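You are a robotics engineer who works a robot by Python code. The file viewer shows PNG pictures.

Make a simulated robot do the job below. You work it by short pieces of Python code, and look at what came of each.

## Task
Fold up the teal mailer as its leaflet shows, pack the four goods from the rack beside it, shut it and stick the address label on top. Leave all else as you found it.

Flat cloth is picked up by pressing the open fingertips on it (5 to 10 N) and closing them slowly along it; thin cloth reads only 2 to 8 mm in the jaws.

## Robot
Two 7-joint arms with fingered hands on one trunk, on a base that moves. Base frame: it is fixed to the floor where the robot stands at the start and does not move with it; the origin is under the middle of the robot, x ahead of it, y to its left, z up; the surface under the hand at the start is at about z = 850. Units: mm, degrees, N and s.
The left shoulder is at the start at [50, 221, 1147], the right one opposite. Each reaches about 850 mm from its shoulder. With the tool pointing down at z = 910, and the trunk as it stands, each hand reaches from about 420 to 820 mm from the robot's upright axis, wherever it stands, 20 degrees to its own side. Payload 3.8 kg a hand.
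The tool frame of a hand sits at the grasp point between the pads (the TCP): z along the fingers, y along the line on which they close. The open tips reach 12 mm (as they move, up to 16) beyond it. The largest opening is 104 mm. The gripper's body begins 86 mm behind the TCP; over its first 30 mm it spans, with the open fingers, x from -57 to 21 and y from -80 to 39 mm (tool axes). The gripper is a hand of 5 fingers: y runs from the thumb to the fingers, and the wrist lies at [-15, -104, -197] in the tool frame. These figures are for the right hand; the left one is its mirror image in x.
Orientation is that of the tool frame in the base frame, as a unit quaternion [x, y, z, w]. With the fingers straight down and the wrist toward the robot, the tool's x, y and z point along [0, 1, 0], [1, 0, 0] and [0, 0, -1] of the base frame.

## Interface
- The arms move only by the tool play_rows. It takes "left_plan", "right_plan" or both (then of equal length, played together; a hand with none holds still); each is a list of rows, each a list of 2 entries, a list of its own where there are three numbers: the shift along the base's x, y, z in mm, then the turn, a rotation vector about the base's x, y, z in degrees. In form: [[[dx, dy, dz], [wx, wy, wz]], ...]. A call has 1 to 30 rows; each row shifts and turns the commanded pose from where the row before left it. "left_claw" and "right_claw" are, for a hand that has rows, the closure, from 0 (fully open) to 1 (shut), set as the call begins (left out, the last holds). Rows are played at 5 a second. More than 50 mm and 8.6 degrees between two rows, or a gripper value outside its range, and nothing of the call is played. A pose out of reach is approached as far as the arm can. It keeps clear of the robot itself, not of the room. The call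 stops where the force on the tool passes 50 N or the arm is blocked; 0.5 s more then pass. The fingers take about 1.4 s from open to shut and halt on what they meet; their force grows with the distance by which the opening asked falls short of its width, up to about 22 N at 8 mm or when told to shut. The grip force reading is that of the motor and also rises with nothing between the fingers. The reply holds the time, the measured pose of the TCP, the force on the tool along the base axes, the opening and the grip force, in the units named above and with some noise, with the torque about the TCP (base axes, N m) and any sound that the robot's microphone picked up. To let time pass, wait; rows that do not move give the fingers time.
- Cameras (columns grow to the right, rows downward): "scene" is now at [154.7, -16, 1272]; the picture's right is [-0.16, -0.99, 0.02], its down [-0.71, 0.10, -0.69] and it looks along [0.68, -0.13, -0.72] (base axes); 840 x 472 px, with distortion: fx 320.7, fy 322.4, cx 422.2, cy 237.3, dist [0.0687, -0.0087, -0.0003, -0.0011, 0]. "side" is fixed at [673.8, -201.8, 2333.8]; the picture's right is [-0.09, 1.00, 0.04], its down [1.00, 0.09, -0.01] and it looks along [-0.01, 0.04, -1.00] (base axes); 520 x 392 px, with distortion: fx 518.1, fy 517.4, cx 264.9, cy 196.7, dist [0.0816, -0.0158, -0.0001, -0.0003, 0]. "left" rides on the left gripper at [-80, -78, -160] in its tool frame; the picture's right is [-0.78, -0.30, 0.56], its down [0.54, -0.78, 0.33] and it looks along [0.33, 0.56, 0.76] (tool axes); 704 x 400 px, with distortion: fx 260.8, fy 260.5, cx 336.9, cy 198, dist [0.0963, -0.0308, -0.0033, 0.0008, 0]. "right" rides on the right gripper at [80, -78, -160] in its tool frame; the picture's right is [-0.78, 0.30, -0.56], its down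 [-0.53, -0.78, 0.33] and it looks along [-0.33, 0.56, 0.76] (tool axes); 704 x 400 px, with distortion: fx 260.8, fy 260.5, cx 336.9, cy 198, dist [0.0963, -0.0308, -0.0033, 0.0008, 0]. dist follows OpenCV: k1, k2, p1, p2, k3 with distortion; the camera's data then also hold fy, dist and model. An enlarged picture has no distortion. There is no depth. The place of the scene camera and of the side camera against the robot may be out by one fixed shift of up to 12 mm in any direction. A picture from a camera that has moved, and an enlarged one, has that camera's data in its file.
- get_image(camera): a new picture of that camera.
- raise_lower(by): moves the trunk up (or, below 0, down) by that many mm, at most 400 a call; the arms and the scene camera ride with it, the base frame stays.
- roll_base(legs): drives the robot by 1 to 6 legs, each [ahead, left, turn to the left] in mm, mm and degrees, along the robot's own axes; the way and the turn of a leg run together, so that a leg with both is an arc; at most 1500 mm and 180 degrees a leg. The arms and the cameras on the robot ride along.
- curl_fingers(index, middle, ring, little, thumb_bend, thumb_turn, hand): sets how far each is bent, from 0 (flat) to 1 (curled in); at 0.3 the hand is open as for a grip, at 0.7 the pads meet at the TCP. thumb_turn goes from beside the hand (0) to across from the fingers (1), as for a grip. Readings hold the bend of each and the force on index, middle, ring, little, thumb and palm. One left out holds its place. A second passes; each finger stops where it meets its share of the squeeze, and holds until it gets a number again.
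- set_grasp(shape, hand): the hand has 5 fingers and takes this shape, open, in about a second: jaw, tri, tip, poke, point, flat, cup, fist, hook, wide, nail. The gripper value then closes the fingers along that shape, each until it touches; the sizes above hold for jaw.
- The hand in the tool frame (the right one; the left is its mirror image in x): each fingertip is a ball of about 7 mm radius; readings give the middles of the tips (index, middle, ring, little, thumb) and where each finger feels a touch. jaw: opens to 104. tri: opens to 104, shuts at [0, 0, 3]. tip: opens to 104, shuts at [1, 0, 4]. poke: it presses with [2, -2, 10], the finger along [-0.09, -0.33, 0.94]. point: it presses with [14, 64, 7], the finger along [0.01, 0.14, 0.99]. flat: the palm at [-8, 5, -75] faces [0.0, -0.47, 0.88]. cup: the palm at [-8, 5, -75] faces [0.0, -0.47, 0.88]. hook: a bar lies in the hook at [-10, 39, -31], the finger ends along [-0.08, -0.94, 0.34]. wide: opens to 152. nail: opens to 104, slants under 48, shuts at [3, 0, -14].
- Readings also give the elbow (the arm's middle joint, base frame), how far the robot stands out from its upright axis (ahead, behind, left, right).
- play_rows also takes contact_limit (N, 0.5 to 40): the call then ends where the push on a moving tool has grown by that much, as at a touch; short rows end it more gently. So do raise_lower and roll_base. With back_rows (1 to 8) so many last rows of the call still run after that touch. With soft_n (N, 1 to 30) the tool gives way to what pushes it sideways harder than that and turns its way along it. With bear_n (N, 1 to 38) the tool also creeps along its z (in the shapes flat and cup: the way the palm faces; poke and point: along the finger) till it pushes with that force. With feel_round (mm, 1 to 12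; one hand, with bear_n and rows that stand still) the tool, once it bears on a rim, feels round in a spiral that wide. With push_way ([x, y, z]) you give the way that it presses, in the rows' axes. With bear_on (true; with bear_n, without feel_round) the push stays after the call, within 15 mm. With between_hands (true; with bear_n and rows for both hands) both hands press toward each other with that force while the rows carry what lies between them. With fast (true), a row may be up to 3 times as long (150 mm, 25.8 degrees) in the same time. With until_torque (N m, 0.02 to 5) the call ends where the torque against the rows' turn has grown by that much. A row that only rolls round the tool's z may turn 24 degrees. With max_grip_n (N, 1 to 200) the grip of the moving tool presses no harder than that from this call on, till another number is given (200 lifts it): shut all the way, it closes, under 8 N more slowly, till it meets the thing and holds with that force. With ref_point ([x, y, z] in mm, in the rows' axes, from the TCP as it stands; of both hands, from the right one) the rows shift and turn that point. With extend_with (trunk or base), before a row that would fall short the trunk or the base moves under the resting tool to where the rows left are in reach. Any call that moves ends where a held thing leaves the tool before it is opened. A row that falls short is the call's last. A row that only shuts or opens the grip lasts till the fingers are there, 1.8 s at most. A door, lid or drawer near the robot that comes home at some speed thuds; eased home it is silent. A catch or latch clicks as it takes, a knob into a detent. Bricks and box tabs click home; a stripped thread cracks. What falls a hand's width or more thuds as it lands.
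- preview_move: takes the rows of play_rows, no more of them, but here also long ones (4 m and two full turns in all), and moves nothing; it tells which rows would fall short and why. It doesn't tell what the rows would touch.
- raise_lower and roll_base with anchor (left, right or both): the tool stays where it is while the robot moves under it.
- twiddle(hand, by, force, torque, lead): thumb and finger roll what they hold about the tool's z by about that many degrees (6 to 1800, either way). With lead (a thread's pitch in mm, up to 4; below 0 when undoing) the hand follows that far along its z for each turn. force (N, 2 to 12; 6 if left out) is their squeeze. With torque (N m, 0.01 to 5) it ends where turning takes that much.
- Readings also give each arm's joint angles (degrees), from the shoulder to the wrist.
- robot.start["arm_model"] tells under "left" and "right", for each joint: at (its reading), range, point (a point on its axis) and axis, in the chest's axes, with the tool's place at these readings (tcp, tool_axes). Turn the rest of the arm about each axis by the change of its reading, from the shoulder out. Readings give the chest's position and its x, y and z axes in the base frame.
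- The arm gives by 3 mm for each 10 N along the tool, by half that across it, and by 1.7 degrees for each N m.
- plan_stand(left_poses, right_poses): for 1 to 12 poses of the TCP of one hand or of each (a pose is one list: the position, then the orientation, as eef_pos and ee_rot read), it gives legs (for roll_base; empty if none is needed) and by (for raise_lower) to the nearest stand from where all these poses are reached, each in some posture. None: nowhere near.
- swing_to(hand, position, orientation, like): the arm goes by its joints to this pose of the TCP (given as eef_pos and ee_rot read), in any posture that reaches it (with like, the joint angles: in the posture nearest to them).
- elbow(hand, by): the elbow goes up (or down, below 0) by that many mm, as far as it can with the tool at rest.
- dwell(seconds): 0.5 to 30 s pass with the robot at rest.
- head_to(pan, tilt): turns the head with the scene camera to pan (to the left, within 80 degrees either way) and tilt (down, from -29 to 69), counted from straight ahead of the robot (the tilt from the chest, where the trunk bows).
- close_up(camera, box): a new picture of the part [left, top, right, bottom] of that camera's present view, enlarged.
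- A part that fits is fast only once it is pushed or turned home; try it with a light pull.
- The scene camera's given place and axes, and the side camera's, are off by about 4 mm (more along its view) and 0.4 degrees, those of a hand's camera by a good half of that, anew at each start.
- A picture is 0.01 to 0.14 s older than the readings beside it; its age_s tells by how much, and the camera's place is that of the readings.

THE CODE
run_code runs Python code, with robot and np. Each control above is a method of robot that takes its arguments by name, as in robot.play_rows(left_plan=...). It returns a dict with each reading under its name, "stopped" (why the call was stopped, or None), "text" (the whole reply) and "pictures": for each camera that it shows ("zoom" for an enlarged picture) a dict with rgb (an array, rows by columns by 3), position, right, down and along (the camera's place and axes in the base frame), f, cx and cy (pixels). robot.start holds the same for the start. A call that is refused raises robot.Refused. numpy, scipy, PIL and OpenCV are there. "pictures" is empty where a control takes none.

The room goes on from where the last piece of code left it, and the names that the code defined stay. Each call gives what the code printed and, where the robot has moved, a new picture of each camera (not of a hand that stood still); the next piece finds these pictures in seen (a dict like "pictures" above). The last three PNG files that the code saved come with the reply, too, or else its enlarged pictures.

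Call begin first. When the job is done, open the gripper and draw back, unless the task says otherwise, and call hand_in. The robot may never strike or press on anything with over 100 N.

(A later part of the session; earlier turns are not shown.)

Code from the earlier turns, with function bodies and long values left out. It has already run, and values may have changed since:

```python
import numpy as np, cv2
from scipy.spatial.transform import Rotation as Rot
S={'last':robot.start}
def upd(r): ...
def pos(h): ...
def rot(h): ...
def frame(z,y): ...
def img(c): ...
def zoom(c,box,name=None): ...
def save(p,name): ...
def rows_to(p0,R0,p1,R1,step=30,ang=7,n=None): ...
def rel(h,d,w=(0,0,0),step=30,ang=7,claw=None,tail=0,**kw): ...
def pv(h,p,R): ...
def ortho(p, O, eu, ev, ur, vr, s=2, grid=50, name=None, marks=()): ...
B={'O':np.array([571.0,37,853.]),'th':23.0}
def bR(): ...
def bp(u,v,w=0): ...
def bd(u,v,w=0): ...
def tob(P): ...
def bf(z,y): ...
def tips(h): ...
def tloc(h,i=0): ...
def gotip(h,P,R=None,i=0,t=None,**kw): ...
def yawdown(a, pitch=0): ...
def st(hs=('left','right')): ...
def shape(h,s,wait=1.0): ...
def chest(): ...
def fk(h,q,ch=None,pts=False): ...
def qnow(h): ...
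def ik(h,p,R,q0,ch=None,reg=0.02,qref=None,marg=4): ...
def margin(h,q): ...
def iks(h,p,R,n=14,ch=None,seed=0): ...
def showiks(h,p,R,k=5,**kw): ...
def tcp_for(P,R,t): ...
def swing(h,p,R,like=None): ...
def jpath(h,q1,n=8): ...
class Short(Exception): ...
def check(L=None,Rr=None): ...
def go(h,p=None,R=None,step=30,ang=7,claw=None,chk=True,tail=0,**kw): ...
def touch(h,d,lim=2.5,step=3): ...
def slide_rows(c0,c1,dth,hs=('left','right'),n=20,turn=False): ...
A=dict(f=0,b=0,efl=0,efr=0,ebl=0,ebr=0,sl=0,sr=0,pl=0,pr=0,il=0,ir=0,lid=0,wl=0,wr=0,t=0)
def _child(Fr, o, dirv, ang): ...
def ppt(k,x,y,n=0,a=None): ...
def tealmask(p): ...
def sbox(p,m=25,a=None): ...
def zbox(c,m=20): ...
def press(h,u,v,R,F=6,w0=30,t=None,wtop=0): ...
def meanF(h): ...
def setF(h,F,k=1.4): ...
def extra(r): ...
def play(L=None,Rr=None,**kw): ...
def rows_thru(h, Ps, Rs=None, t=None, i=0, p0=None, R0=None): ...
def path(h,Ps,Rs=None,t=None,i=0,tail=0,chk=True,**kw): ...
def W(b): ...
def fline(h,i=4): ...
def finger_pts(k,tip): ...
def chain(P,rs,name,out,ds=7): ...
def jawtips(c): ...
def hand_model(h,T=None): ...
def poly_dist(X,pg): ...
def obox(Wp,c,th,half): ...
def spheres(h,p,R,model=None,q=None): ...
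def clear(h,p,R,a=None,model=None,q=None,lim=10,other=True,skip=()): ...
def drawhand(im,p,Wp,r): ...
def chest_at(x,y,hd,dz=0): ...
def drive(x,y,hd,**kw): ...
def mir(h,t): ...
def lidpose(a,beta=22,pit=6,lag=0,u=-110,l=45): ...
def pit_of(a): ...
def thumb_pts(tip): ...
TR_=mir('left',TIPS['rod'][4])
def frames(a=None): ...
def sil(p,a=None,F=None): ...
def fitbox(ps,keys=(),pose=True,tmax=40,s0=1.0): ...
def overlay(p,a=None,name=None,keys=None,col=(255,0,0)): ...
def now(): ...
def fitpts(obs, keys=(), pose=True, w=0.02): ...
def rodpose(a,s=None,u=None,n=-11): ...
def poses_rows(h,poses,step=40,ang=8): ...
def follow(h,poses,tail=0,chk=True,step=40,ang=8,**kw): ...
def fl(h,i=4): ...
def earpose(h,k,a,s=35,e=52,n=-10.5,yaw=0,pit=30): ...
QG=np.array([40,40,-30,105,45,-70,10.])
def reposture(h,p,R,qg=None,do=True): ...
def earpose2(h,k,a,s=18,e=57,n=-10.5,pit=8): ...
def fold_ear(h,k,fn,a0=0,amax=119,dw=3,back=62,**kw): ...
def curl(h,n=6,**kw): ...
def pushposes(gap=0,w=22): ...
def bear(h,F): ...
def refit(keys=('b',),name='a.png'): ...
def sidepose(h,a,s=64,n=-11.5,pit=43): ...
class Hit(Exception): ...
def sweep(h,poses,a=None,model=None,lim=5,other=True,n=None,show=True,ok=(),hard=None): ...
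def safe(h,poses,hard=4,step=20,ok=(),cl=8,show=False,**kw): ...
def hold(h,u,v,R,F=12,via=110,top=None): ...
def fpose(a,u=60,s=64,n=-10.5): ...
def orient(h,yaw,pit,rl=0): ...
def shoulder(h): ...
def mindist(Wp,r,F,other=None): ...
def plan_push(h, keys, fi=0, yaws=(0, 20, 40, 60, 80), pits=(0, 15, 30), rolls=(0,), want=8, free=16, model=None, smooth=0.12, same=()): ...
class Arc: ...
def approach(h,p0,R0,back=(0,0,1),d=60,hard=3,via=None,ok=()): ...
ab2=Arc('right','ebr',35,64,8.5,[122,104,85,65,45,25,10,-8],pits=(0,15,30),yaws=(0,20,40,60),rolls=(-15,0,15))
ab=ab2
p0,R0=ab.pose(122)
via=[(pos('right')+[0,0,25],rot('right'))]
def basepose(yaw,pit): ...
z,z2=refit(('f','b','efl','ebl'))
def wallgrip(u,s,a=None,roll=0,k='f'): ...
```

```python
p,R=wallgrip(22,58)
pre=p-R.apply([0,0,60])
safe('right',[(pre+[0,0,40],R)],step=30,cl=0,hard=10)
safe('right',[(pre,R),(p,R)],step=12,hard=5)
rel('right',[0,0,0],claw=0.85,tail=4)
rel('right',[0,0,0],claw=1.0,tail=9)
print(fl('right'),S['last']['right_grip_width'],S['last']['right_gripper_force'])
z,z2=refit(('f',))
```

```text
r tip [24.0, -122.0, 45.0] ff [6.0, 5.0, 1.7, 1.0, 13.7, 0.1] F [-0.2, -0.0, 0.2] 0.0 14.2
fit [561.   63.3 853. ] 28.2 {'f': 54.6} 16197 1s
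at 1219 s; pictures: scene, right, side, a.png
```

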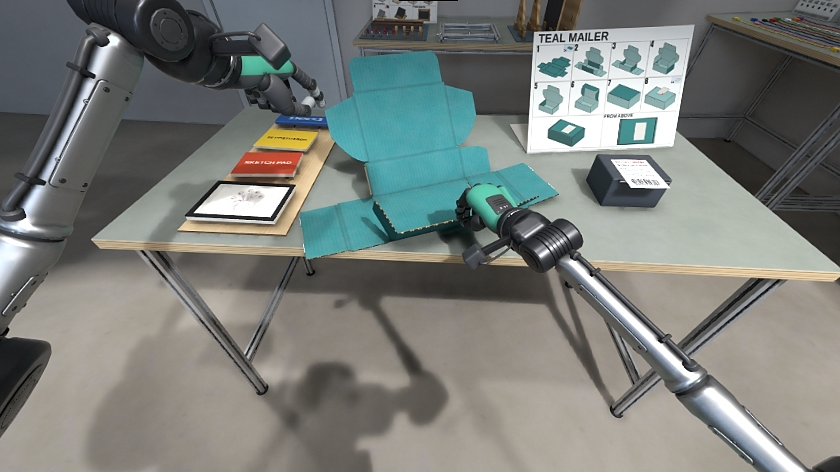

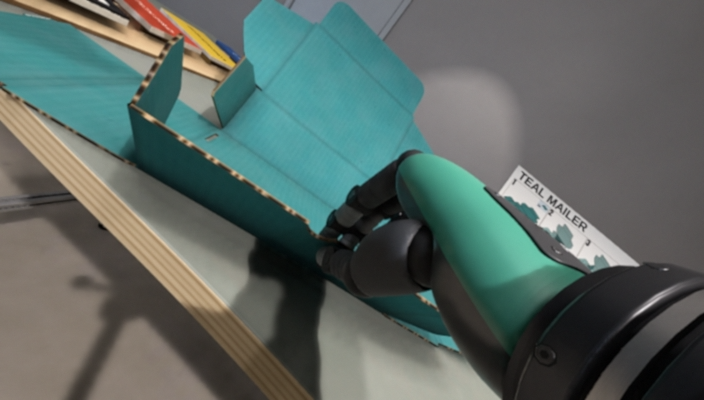

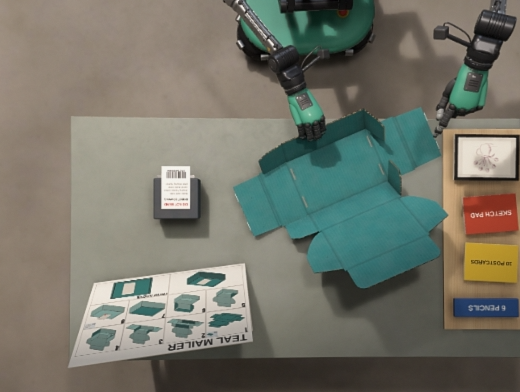

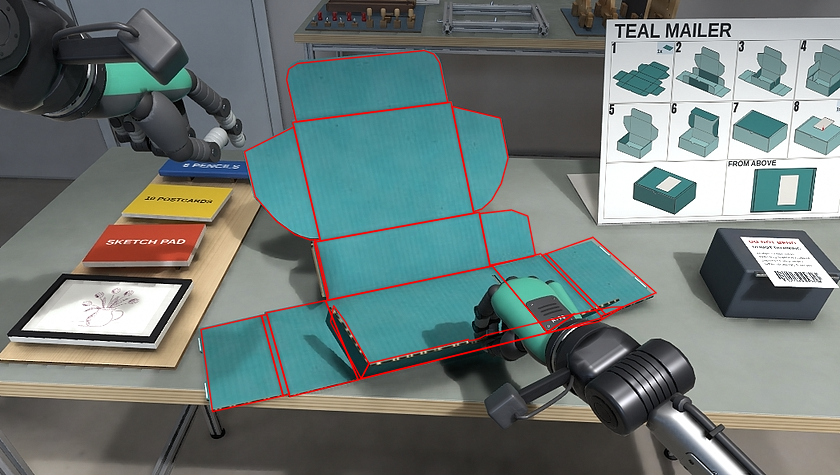

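```python
src='''
def movebox(h,O1,th1,n=12,cl=6):
    O0=B['O'].copy(); t0=B['th']; p0,R0=pos(h),rot(h); P=[]
    for s in np.linspace(0,1,n+1)[1:]:
        Rz=Rot.from_euler('z',(th1-t0)*s,degrees=True); O=O0+(np.array([O1[0],O1[1],O0[2]])-O0)*s
        P.append((O+Rz.apply(p0-O0),Rz*R0))
    r=follow(h,P,tail=2,contact_limit=cl)
    Rz=rot(h)*R0.inv(); d=Rz.as_rotvec(degrees=True)[2]; O=pos(h)-Rot.from_euler('z',d,degrees=True).apply(p0-O0)
    B['O'][:2]=O[:2]; B['th']=t0+d; print(fl(h),B)
def basepose(yaw,pit):
    a=np.radians(yaw); p=np.radians(pit); f=np.array([np.cos(a),np.sin(a),0])
    return frame(f*np.sin(p)+np.array([0,0,-1])*np.cos(p), f*np.cos(p)+np.array([0,0,1])*np.sin(p))
def wallgrip(u,s,a=None,roll=0,k='f'):
    a=A[k] if a is None else a
    O,e1,e2,n=frames({k:a})[k]
    R=bf(-e2,n); R=Rot.from_rotvec(bd(*n)*roll,degrees=True)*R
    return W(O+u*e1+s*e2-1.5*n)-R.apply([0,-0.5,3]),R
'''
open('lib24.py','w').write(src); exec(src)
movebox('right',(500,35),12)
z,z2=refit(('f','b'))
movebox('right',(468,20),5,n=6)
z,z2=refit(('f','b'))
```

```text
r tip [25.0, -122.0, 46.0] ff [6.3, 5.1, 0.9, 0.7, 13.2, 0.1] F [-0.4, 0.3, 0.3] {'O': array([502.25609097,  34.95001908, 853.        ]), 'th': np.float64(11.969654848445128)}
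fit [498.8  29.8 853. ] 10.0 {'f': 55.7, 'b': 51.8} 19502 1s
r tip [24.0, -117.0, 46.0] ff [6.6, 5.2, 1.2, 0.3, 12.7, 0.0] F [0.2, 0.3, 0.2] {'O': array([466.1883501 ,  19.92419045, 853.        ]), 'th': np.float64(5.0835064810155695)}
fit [468.4  17.9 853. ] 4.5 {'f': 54.4, 'b': 52.7} 18322 1s
at 1225 s; pictures: scene, right, side, a.png
```

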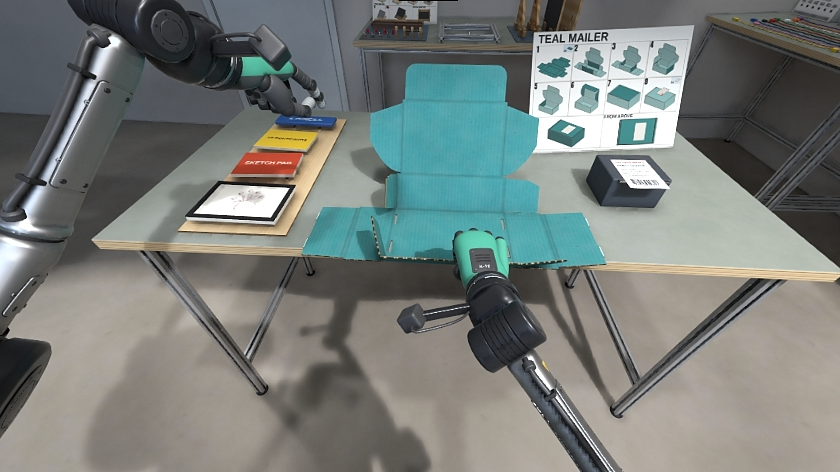

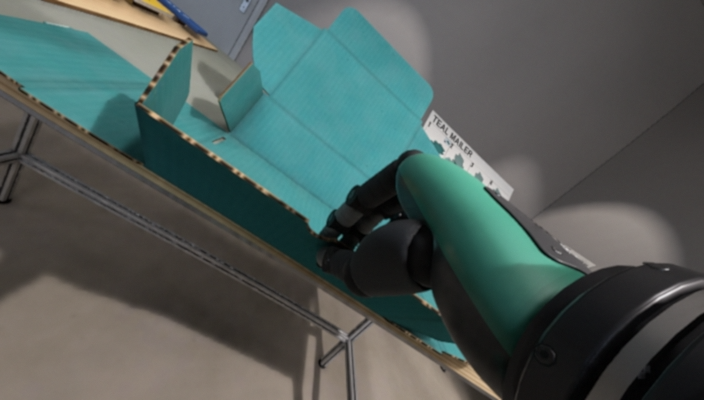

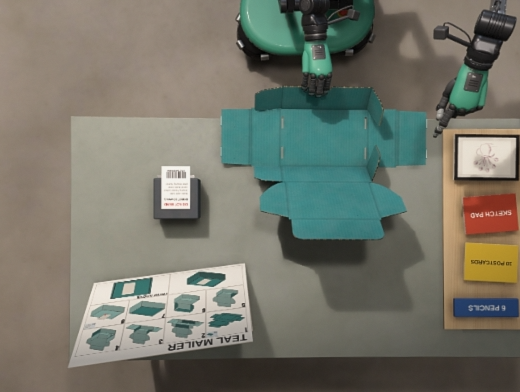

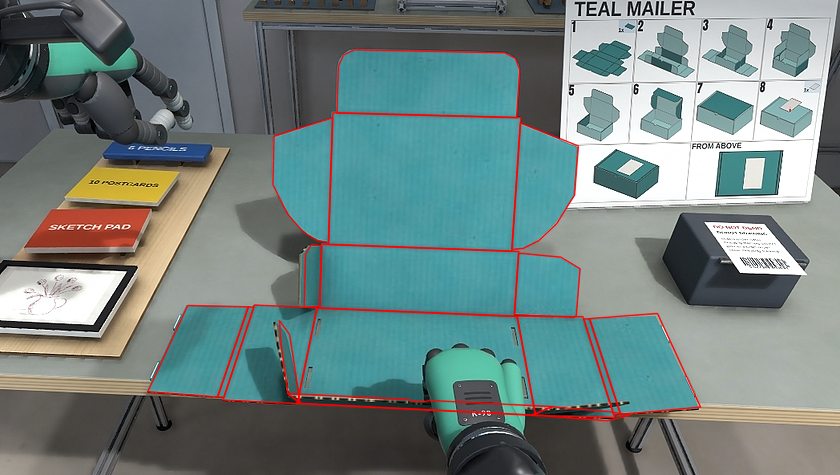

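```python
rel('right',[0,0,0],claw=0.6,tail=6)
safe('right',[(pos('right')-rot('right').apply([0,0,55]),rot('right'))],hard=-5,step=15)
safe('right',[(np.array([380,-90,1040.]),yawdown(35,10))],hard=10,step=30,cl=0)
rel('right',[0,0,0],claw=0.95,tail=6)
drive(-110,0,5)
z,z2=refit(('f','b','efl','ebl'))
Rr_=yawdown(40,8)
hold('right',45,15,Rr_,F=14)
af=Arc('left','efl',50,62,8.5,[98,80,55,30,10,-12],pits=(0,15,30),yaws=(-20,0,20,40))
ab=Arc('left','ebl',35,64,8.5,[104,85,65,45,25,10,-8],pits=(0,15,30),yaws=(0,20,40,60),rolls=(-15,0,15))
```

```text
base [-110.1, 1.9, 5.0] None stops so far: 1, the hardest at 53 N
fit [468.6  17.8 853. ] 4.5 {'f': 55.1, 'b': 52.9, 'efl': 76.8, 'ebl': 81.2} 14722 1s
stopped: stopped in row 8 (right hand): the force on the tool changed by as much as was asked; the comma
r tip [45.0, 14.0, 8.0] ff [0.0, 0.1, 0.1, 0.1, 15.0, 0.1] F [2.2, -1.9, 11.0]
(20, 0, 0) c13 e0 m20 | (20, 0, 0) c5 e0 m20 | (20, 0, 0) c6 e0 m18 | (20, 0, 0) c10 e0 m16 | (20, 0, 0) c12 e0 m13 | (20, 0, 0) c12 e0 m10
(0, 0, 15) c12 e0 m19 | (0, 0, 15) c12 e0 m19 | (0, 0, 15) c11 e0 m20 | (0, 0, 15) c15 e0 m23 | (0, 0, 15) c17 e0 m26 | (0, 0, 15) c17 e0 m29 | (0, 0, 15) c16 e0 m33
at 1249 s; pictures: scene, right, left, side, a.png
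```

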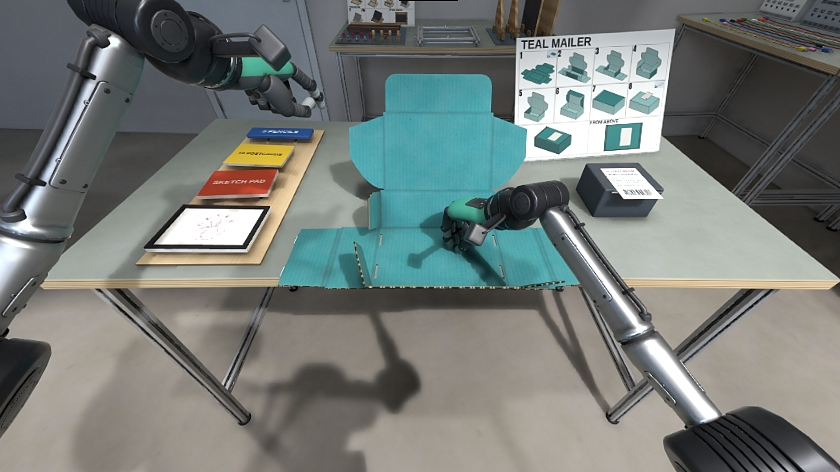

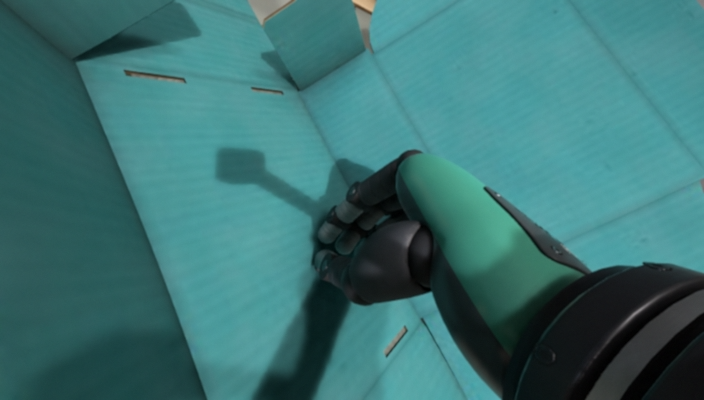

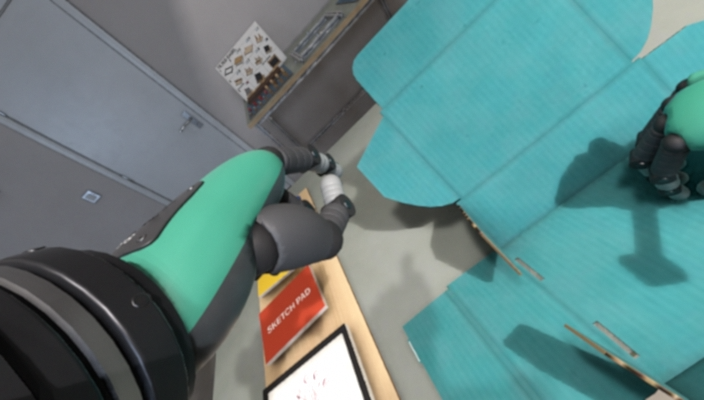

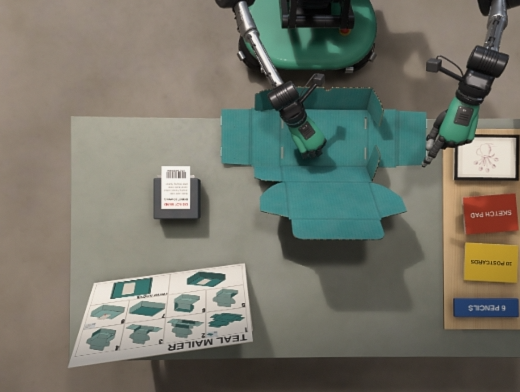

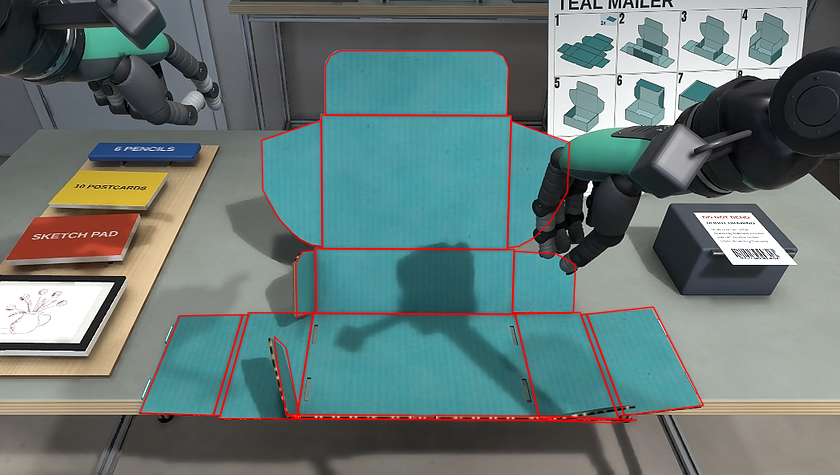

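```python
p0,R0=ab.pose(104)
approach('left',p0,R0,back=(-0.05,-0.15,1),d=80,hard=4)
ab.run(104,-8,parts=5,fmax=3)
A['ebl']=2
safe('left',[(pos('left')+bd(0,-8,4),rot('left')),(pos('left')+bd(0,-50,90),rot('left'))],hard=-15,step=10)
p0,R0=af.pose(98)
approach('left',p0,R0,back=(0,0.1,1),d=70,hard=3)
af.run(98,-14,parts=5,fmax=3)
A['efl']=2
safe('left',[(pos('left')+bd(0,8,2),rot('left')),(pos('left')+bd(-10,14,100),rot('left'))],hard=-15,step=10)
z,z2=refit(('f','b','efl','ebl','efr','ebr'))
```

```text
80 l tip [-123.0, 52.0, 66.0] ff [0.1, 0.0, 0.1, 0.0, 0.1, 0.0] F [-0.0, 0.1, 0.0] hold 13.4
  57 l tip [-151.0, 56.0, 64.0] ff [0.3, 0.0, 0.0, 0.0, 0.0, 0.1] F [0.4, -0.2, 0.4] hold 13.9
  33 l tip [-172.0, 68.0, 55.0] ff [0.2, 0.0, 0.0, 0.0, 0.0, 0.0] F [0.1, -0.1, 0.3] hold 12.8
  13 l tip [-182.0, 86.0, 41.0] ff [0.2, 0.1, 0.1, 0.0, 0.0, 0.1] F [0.1, -0.1, 0.2] hold 14.6
  -8 l tip [-189.0, 103.0, 30.0] ff [0.3, 0.0, 0.1, 0.0, 0.0, 0.0] F [-0.3, -0.4, 0.2] hold 14.8
  74 l tip [-131.0, -58.0, 76.0] ff [0.2, 0.0, 0.0, 0.1, 0.0, 0.1] F [-0.0, 0.2, -0.3] hold 14.3
  51 l tip [-156.0, -67.0, 74.0] ff [0.4, 0.0, 0.1, 0.1, 0.0, 0.1] F [0.4, 0.3, 0.2] hold 14.3
  27 l tip [-171.0, -80.0, 60.0] ff [0.4, 0.1, 0.0, 0.0, 0.0, 0.0] F [0.4, 0.2, -0.2] hold 14.4
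  7 l tip [-184.0, -97.0, 49.0] ff [0.2, 0.1, 0.0, 0.1, 0.1, 0.0] F [0.4, 0.5, 0.2] hold 14.3
  -14 l tip [-184.0, -116.0, 40.0] ff [0.3, 0.0, 0.0, 0.0, 0.0, 0.0] F [0.2, 0.4, 0.1] hold 15.0
fit [470.   17.6 853. ] 4.9 {'f': 54.2, 'b': 53.2, 'efl': -1.2, 'ebl': 11.6, 'efr': 2.4, 'ebr': 3.4} 20218 1s
at 1301 s; pictures: scene, left, side, a.png
```

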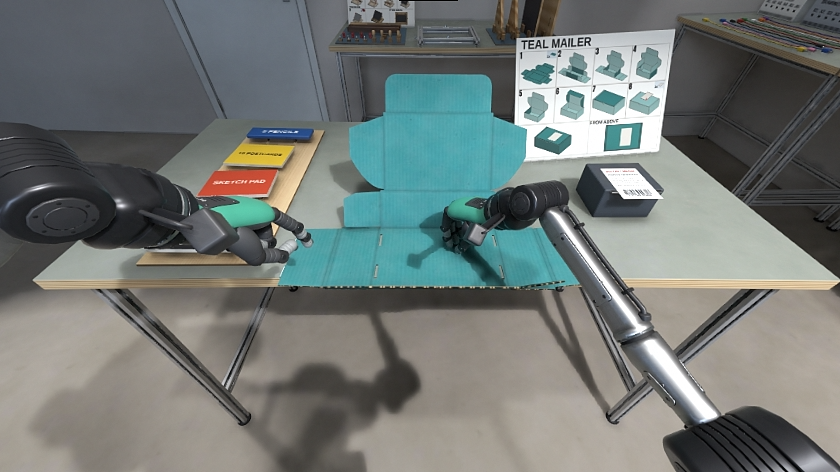

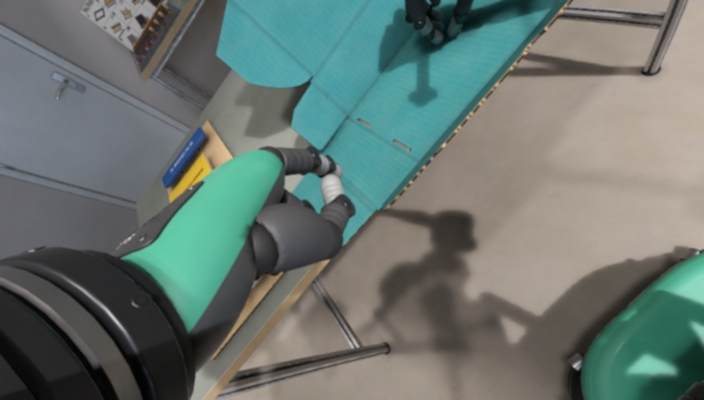

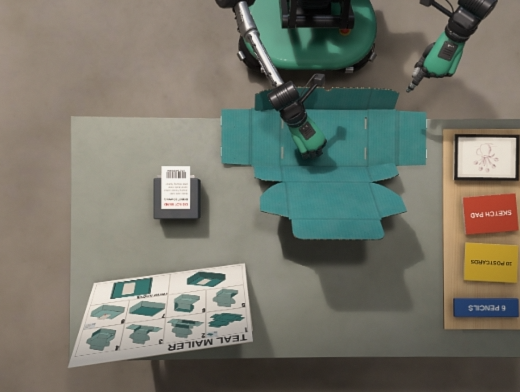

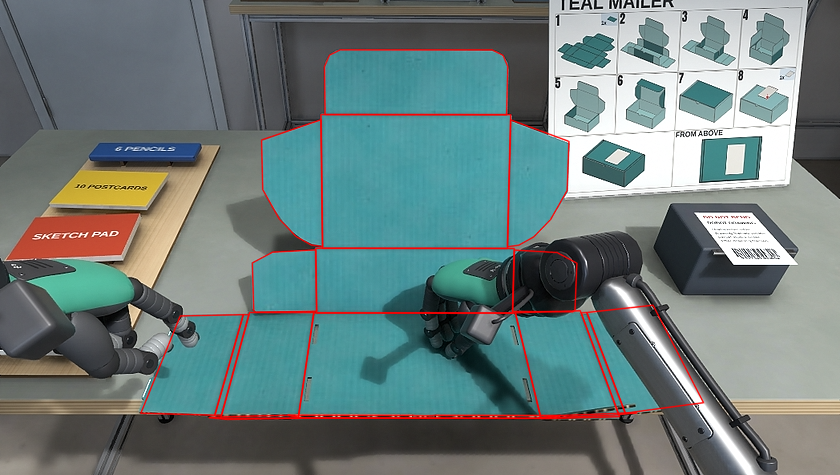

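```python
A['efr']=8
print(clear('right',pos('right'),rot('right'),a={'f':124},q=qnow('right'),lim=25,other=False))
for u in (20,-15,-30):
    aw=Arc('left','f',u,62,-10,[44,60,75,90,105,122],pits=(15,30,45,60),yaws=(0,20,40),rolls=(0,15))
```

```text
[(2.3, 'thumb', 'base'), (4.2, 'index', 'base'), (4.9, 'middle', 'base'), (5.3, 'thumb', 'table'), (7.2, 'index', 'table'), (7.9, 'middle', 'table'), (8.9, 'ring', 'base'), (11.9, 'ring', 'table'), (14.4, 'thumb', 'f'), (21.8, 'little', 'base'), (24.8, 'little', 'table')]
(0, 60, 0) c21 e0 m38 | (0, 60, 0) c13 e0 m39 | (0, 60, 0) c17 e0 m40 | (0, 60, 0) c20 e0 m41 | (0, 60, 0) c22 e0 m40 | (0, 60, 0) c18 e0 m39
(0, 60, 0) c21 e0 m36 | (0, 60, 0) c13 e0 m37 | (0, 60, 0) c17 e0 m38 | (0, 60, 0) c20 e0 m40 | (0, 60, 0) c22 e0 m41 | (0, 60, 0) c18 e0 m43
(0, 60, 0) c21 e0 m40 | (0, 60, 0) c13 e0 m38 | (0, 60, 0) c17 e0 m38 | (0, 60, 0) c20 e0 m39 | (0, 60, 0) c22 e0 m41 | (0, 60, 0) c18 e0 m44
at 1301 s; pictures: none, as the robot has not moved
```

```python
aw=Arc('left','f',18,62,-10,[42,54,65,75,90,105,122],pits=(54,),yaws=(10,),rolls=(0,))
p0,R0=aw.pose(42)
pre=p0+bd(0,-35,0)
via=[(pos('left')+bd(0,-45,10),rot('left')),(pre+bd(-90,0,70),R0)]
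safe('left',via+[(pre,R0)],hard=10,step=25,cl=0,show=True)
safe('left',[(p0,R0)],hard=3,step=10)
aw.run(42,96,parts=3,fmax=6.5,hmin=8)
print(qnow('left').round())
z=zbox('scene',30); overlay(z,{'f':95},name='a.png')
```

```text
(10, 54, 0) c21 e0 m35 | (10, 54, 0) c9 e0 m34 | (10, 54, 0) c12 e0 m34 | (10, 54, 0) c15 e0 m34 | (10, 54, 0) c19 e0 m35 | (10, 54, 0) c21 e0 m37 | (10, 54, 0) c22 e0 m40
 leg 0 ikerr 13.2 q [22, 59, -9, 140, 61, -88, 29] []
 leg 1 ikerr 64.1 q [53, 50, -111, 133, -60, -87, 104] []
 leg 2 ikerr 0.0 q [45, 27, -109, 112, -60, -91, 105] []
Traceback (most recent call last):
  File "code118", line 5, in <module>
    safe('left',via+[(pre,R0)],hard=10,step=25,cl=0,show=True)
    ~~~~^^^^^^^^^^^^^^^^^^^^^^^^^^^^^^^^^^^^^^^^^^^^^^^^^^^^^^
Short: left hand would fall short: row 3, 4, 5, 6, 7, 8, 9 (row 3: joint 4 at its end (1 is at the shoulder); short by 24.0 mm and 8.0 degrees; another posture of the arm reaches the last pose; with extend_with the robot looks for a place from which the rows are in reach)
at 1301 s; pictures: scene, side
```

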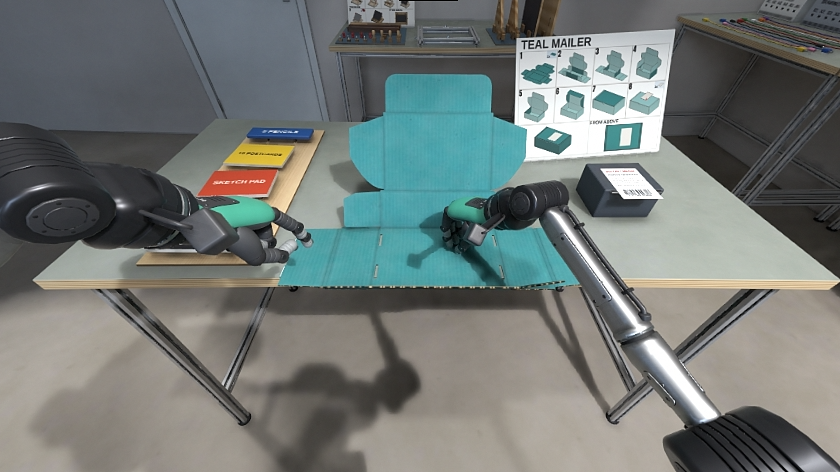

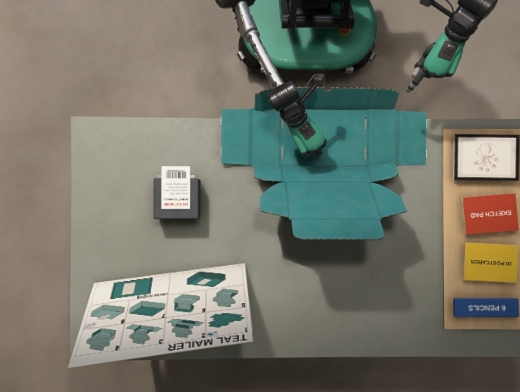

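```python
def tp(h,b,R,i=0): return (bp(*b)-R.apply(tloc(h,i)),R)
print(tob(tips('left')[0]).round(),aw.pt(42).round(),qnow('left').round())
via=[tp('left',(-130,-85,105),orient('left',18,35)),tp('left',(-20,-135,95),orient('left',12,52)),tp('left',(10,-165,70),R0),(p0+bd(0,-22,0),R0)]
sweep('left',via,lim=25)
```

```text
[-195. -102.  139.] [  18. -135.   34.] [ 25.  55. -14. 135.  54. -86.  26.]
 leg 0 ikerr 4.1 q [-9, 38, -17, 137, -1, -40, 33] [(23.0, 'thumb', 'efl')]
 leg 1 ikerr 0.0 q [-33, -9, -25, 126, -54, -5, 32] [(20.0, 'thumb', 'f'), (22.0, 'thumb', 'efl'), (23.8, 'index', 'f')]
 leg 2 ikerr 0.1 q [-41, -19, -26, 119, -21, 11, -10] [(20.4, 'index', 'f')]
 leg 3 ikerr 0.0 q [-37, -19, -24, 111, -14, 15, -15] [(24.4, 'index', 'f')]
at 1301 s; pictures: none, as the robot has not moved
```

```python
via=[tp('left',(-150,-65,115),orient('left',18,25)),tp('left',(-70,-85,110),orient('left',15,45)),tp('left',(-10,-135,98),orient('left',12,52)),tp('left',(14,-165,70),R0),(p0+bd(0,-22,0),R0)]
safe('left',via,hard=10,step=25,cl=0,show=True)
print(qnow('left').round(),fl('right'))
safe('left',[(p0,R0)],hard=3,step=10)
aw.run(42,96,parts=3,fmax=6.5,hmin=8)
print(qnow('left').round())
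z=zbox('scene',30); overlay(z,{'f':95},name='a.png')
```

```text
leg 0 ikerr 0.0 q [5, 46, -17, 136, 17, -55, 32] []
 leg 1 ikerr 0.0 q [-11, 21, -27, 131, -29, -32, 38] []
 leg 2 ikerr 0.0 q [-32, -8, -27, 126, -65, -7, 43] []
 leg 3 ikerr 0.1 q [-25, 5, -39, 118, -106, -27, 90] []
 leg 4 ikerr 0.0 q [-20, 7, -41, 111, -109, -31, 99] []
[ -14.   13.  -46.  111. -100.  -38.   95.] r tip [44.0, 13.0, 10.0] ff [0.0, 0.1, 0.0, 0.1, 14.5, 0.1] F [1.4, -1.4, 14.5]
  62 l tip [19.0, -120.0, 47.0] ff [0.1, 0.1, 0.0, 0.0, 0.1, 0.1] F [0.1, -0.3, 0.0] hold 14.5
  79 l tip [20.0, -105.0, 60.0] ff [0.7, 0.0, 0.0, 0.0, 0.0, 0.0] F [0.1, -0.8, -0.4] hold 14.4
  96 l tip [19.0, -85.0, 63.0] ff [2.0, 0.0, 0.0, 0.0, 0.0, 0.0] F [0.6, -2.0, -0.2] hold 13.6
[ -3.  12. -45. 108. -83. -37.  84.]
at 1313 s; pictures: scene, left, side, a.png
```

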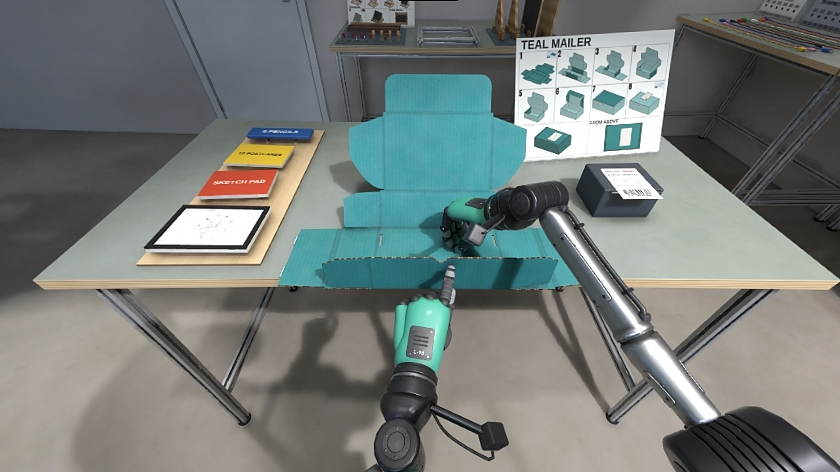

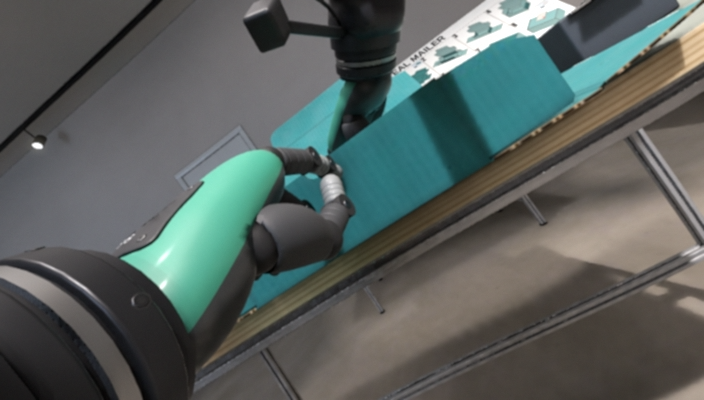

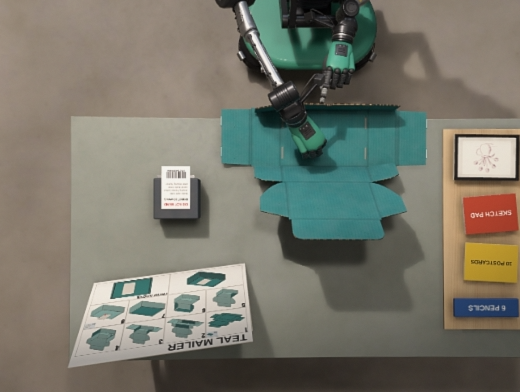

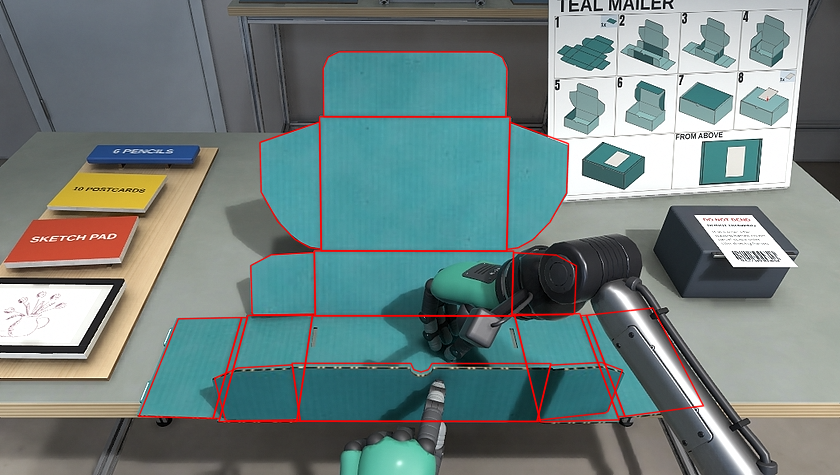

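```python
aw.run(96,124,parts=3,fmax=7,hmin=8)
upd(robot.dwell(seconds=4))
z=zbox('scene',30); z2=zbox('side',30)
overlay(z,{'f':120},name='a.png')
aw.run(124,80,parts=2,fmax=7,hmin=8)
A['f']=90
z=zbox('scene',30); overlay(z,{'f':90},name='b.png')
```

```text
107 l tip [19.0, -75.0, 62.0] ff [3.0, 0.0, 0.0, 0.0, 0.0, 0.0] F [0.2, -3.2, -0.1] hold 13.9
  116 l tip [19.0, -66.0, 60.0] ff [4.5, 0.1, 0.0, 0.1, 0.0, 0.0] F [0.6, -3.9, 0.7] hold 14.8
  124 l tip [18.0, -56.0, 60.0] ff [5.2, 0.1, 0.0, 0.0, 0.1, 0.1] F [-0.2, -5.2, 1.9] hold 15.3
  101 l tip [19.0, -78.0, 61.0] ff [1.1, 0.0, 0.0, 0.0, 0.1, 0.0] F [-0.3, -1.1, -0.0] hold 14.3
  80 l tip [20.0, -105.0, 59.0] ff [0.0, 0.1, 0.1, 0.0, 0.1, 0.1] F [-0.1, -0.2, 0.0] hold 14.3
at 1327 s; pictures: scene, left, side, a.png, b.png
```

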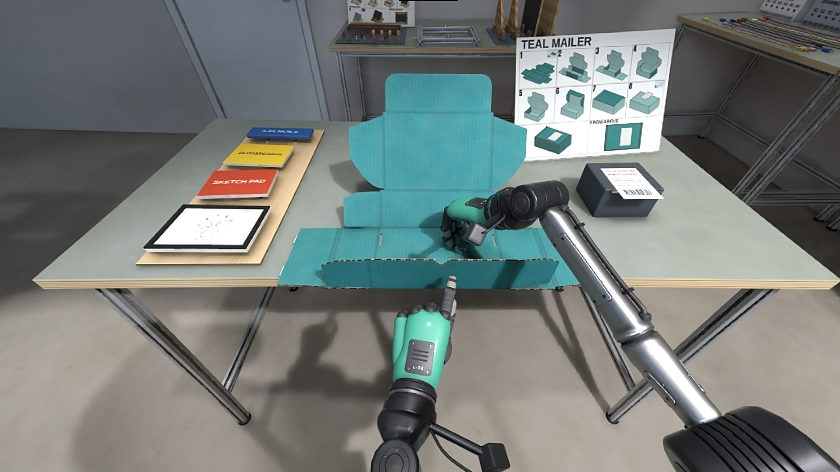

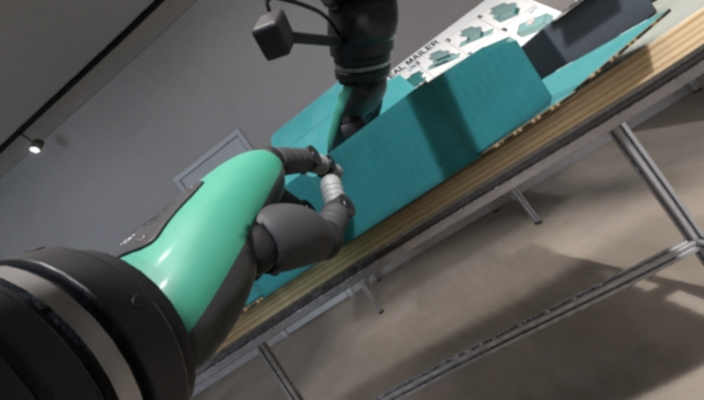

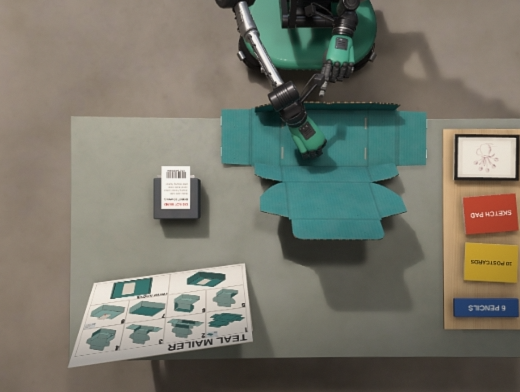

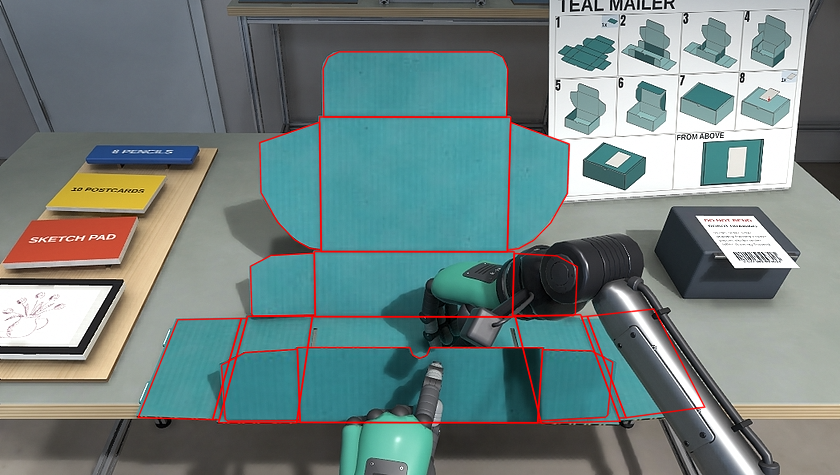

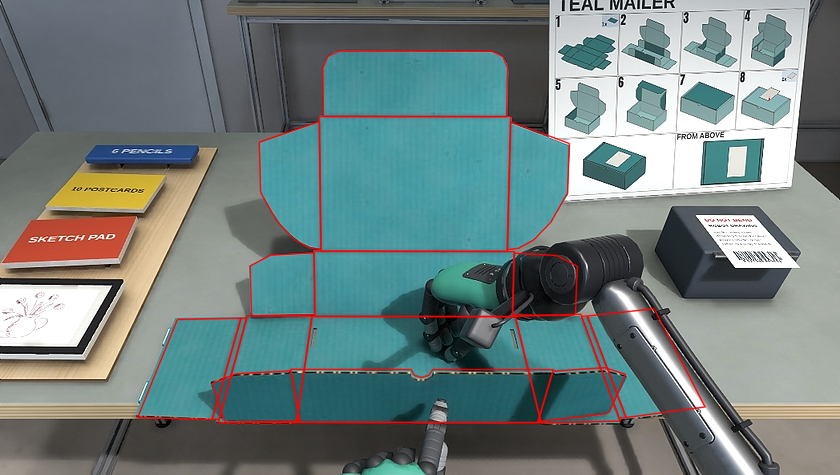

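```python
import dis,io
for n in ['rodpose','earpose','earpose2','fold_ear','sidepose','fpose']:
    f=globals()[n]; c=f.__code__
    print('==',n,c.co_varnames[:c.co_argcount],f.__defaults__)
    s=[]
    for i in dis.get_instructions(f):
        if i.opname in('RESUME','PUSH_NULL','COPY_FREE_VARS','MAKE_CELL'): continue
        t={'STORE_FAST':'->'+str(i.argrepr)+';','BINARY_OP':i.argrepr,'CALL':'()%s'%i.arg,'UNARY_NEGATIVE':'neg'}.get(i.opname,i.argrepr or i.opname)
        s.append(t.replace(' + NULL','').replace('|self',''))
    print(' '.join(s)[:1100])
```

```text
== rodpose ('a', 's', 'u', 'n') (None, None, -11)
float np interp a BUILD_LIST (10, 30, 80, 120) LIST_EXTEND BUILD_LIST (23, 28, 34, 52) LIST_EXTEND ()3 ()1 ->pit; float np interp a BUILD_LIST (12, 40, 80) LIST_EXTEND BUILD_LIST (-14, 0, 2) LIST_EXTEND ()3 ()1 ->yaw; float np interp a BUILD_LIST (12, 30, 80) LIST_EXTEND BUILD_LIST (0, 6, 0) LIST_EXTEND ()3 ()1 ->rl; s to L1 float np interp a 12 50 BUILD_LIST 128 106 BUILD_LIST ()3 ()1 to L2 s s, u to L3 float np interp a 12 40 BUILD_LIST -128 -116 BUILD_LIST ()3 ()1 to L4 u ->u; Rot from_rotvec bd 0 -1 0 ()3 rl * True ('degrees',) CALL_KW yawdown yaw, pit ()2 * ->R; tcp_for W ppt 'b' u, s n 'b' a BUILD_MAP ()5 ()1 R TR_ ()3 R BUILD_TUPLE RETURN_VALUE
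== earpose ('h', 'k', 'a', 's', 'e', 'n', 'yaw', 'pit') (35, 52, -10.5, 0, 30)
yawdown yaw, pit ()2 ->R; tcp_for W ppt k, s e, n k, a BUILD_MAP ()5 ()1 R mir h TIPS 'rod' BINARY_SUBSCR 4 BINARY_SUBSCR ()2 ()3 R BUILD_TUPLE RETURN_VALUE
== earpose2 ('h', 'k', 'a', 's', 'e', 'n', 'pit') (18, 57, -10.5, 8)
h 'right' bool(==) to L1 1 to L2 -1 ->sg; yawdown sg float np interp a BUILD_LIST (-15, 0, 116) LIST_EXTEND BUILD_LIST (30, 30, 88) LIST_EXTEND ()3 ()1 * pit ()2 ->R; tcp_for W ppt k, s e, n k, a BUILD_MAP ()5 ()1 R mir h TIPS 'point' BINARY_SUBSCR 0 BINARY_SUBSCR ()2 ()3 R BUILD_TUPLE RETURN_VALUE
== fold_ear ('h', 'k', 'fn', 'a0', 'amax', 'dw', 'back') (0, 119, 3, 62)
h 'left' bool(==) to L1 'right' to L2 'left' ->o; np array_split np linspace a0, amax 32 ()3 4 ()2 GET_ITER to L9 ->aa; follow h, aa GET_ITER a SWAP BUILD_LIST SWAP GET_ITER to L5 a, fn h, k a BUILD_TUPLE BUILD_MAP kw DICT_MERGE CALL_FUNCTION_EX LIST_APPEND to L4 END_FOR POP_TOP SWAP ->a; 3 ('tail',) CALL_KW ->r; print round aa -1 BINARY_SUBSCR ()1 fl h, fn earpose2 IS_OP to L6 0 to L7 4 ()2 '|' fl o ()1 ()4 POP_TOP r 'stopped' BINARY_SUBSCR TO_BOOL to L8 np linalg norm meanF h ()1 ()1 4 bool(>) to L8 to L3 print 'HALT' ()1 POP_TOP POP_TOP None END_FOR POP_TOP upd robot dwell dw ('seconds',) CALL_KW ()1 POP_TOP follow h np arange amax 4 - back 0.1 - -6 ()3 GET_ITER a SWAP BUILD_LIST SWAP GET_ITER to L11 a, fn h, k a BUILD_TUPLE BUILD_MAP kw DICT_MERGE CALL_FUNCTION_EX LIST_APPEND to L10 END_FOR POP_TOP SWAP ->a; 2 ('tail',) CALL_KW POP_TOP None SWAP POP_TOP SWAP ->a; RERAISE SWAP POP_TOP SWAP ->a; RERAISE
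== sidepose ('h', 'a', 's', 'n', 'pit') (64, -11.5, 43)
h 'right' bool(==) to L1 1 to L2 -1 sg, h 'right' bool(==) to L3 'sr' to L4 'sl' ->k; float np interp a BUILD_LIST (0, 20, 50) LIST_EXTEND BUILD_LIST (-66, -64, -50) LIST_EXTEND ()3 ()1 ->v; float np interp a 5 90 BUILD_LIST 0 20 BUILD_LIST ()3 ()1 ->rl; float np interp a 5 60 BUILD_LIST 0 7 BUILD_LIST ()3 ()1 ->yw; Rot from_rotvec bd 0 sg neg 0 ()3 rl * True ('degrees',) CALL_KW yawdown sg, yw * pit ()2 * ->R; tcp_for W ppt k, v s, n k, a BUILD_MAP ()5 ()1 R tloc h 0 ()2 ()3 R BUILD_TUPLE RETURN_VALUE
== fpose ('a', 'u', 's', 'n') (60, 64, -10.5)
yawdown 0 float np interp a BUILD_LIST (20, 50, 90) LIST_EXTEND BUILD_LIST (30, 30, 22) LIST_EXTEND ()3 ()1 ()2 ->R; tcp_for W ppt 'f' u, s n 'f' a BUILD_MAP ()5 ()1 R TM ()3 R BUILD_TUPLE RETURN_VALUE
at 1327 s; pictures: none, as the robot has not moved
```

```python
z,z2=refit(('f','b','efl','efr'),name=None)
best=[]
TT=tloc('right',4); M=hand_model('right')
for v in (-5,-10,-15,-20):
    for pit in (10,14,18,22):
        for yaw in (0,10,20):
            R=yawdown(yaw,pit); p=tcp_for(bp(30,v,8),R,TT)
            c=[x for x in clear('right',p,R,{'b':121,'f':91},M,lim=30,other=False) if x[2] not in('base','table')]
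            best.append((c[0][0] if c else 30,v,pit,yaw,c[:2]))
best.sort(key=lambda x:-x[0])
for b in best[:8]: print(b)
print(TR_)
ch=chest_at(56,26,-12); Ml=hand_model('left','rod'); q=QG.copy()
for a in (40,53,70,90,105,121):
    p,R=rodpose(a); q,e=ik('left',p,R,q,ch); print(a,q.round(),round(e,1),tob(p).round(),clear('left',p,R,{'b':max(a,53)},Ml,lim=14,other=False))
```

```text
fit [470.1  17.4 853. ] 4.7 {'f': 87.8, 'b': 52.8, 'efl': 0.1, 'efr': 8.5} 16142 2s
(8.1, -15, 18, 0, [(8.1, 'middle', 'lid'), (9.1, 'thumb', 'f')])
(7.4, -20, 14, 0, [(7.4, 'middle', 'lid'), (9.4, 'ring', 'lid')])
(6.4, -10, 22, 0, [(6.4, 'palm', 'f'), (8.2, 'thumb', 'f')])
(6.3, -15, 18, 10, [(6.3, 'ring', 'lid'), (6.6, 'middle', 'lid')])
(6.1, -10, 22, 10, [(6.1, 'palm', 'f'), (7.4, 'ring', 'lid')])
(5.8, -20, 18, 20, [(5.8, 'little', 'lid'), (6.1, 'thumb', 'f')])
(5.4, -15, 22, 20, [(5.4, 'thumb', 'f'), (6.1, 'palm', 'f')])
(5.4, -20, 14, 10, [(5.4, 'ring', 'lid'), (6.0, 'middle', 'lid')])
[-107.   -46.   -89.5]
40 [  8.  23.   2. 101.  -1. -40.  32.] 0.0 [-218.  259.   -1.] []
53 [  4.  22.   3. 108.  -4. -43.  32.] 0.0 [-221.  239.   19.] [(0.6, 'thumb', 'wl'), (0.7, 'thumb', 'lid')]
70 [ -0.  21.   5. 116.  -8. -46.  32.] 0.0 [-224.  213.   43.] [(0.6, 'thumb', 'wl'), (0.7, 'thumb', 'lid')]
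90 [ -8.  18.   7. 124. -15. -43.  33.] 0.0 [-226.  181.   65.] [(0.6, 'thumb', 'wl'), (0.7, 'thumb', 'lid')]
105 [-15.  12.   8. 128. -23. -33.  35.] 0.0 [-226.  157.   75.] [(0.6, 'thumb', 'wl'), (0.7, 'thumb', 'lid')]
121 [-21.   2.  10. 130. -31. -19.  36.] 0.0 [-226.  132.   78.] [(0.6, 'thumb', 'wl'), (0.7, 'thumb', 'lid')]
at 1327 s; pictures: 1130_zoom.png, 1132_zoom.png
```

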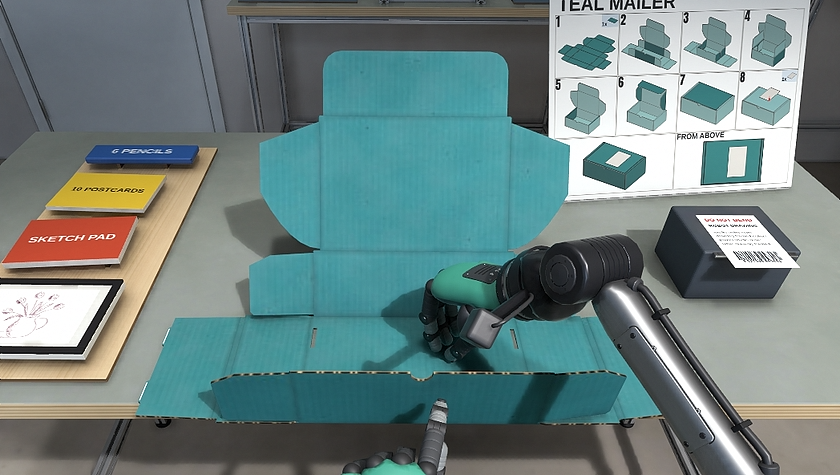

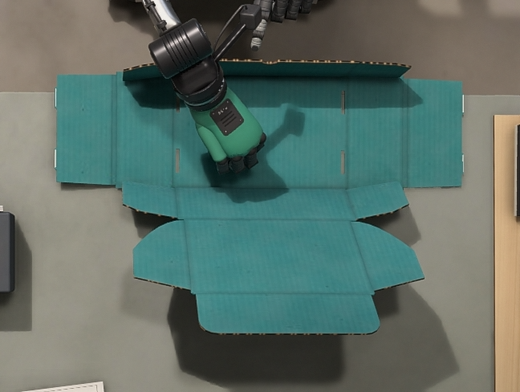

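```python
R=rot('left')
safe('left',[tp('left',(10,-125,80),R),tp('left',(-20,-110,150),orient('left',12,48)),tp('left',(-150,-40,170),orient('left',10,35)),tp('left',(-230,20,190),orient('left',0,30))],hard=5,step=25,cl=0,show=True)
safe('right',[(pos('right')+bd(0,0,130),rot('right'))],hard=-3,step=15)
safe('right',[(bp(70,-70,200),yawdown(15,18))],hard=10,step=25,cl=0)
curl('left',index=0,middle=0,ring=0,little=0,thumb_bend=0,thumb_turn=0)
print(qnow('left').round(),qnow('right').round(),tob(pos('left')).round(),tob(pos('right')).round())
```

```text
leg 0 ikerr 0.0 q [-4, 19, -51, 117, -80, -44, 81] []
 leg 1 ikerr 0.0 q [1, 25, -46, 134, -48, -50, 56] []
 leg 2 ikerr 0.0 q [13, 45, -25, 137, 0, -57, 47] []
 leg 3 ikerr 0.0 q [24, 46, -21, 128, 11, -66, 44] []
left bend [0.0, 0.0, 0.0, 0.0, 0.0, 0.05] tips [[-12.4, 95.8, -24.0], [11.1, 106.2, -18.6], [33.4, 97.7, -23.9], [53.8, 76.2, -37.4], [-106.5, -46.3, -89.9]]
[ 22.  45. -19. 129.  11. -66.  42.] [ 35.  21. -21. 128.  19. -92.  22.] [-246.  -36.  160.] [ 71. -70. 197.]
at 1347 s; pictures: scene, right, left, side
```

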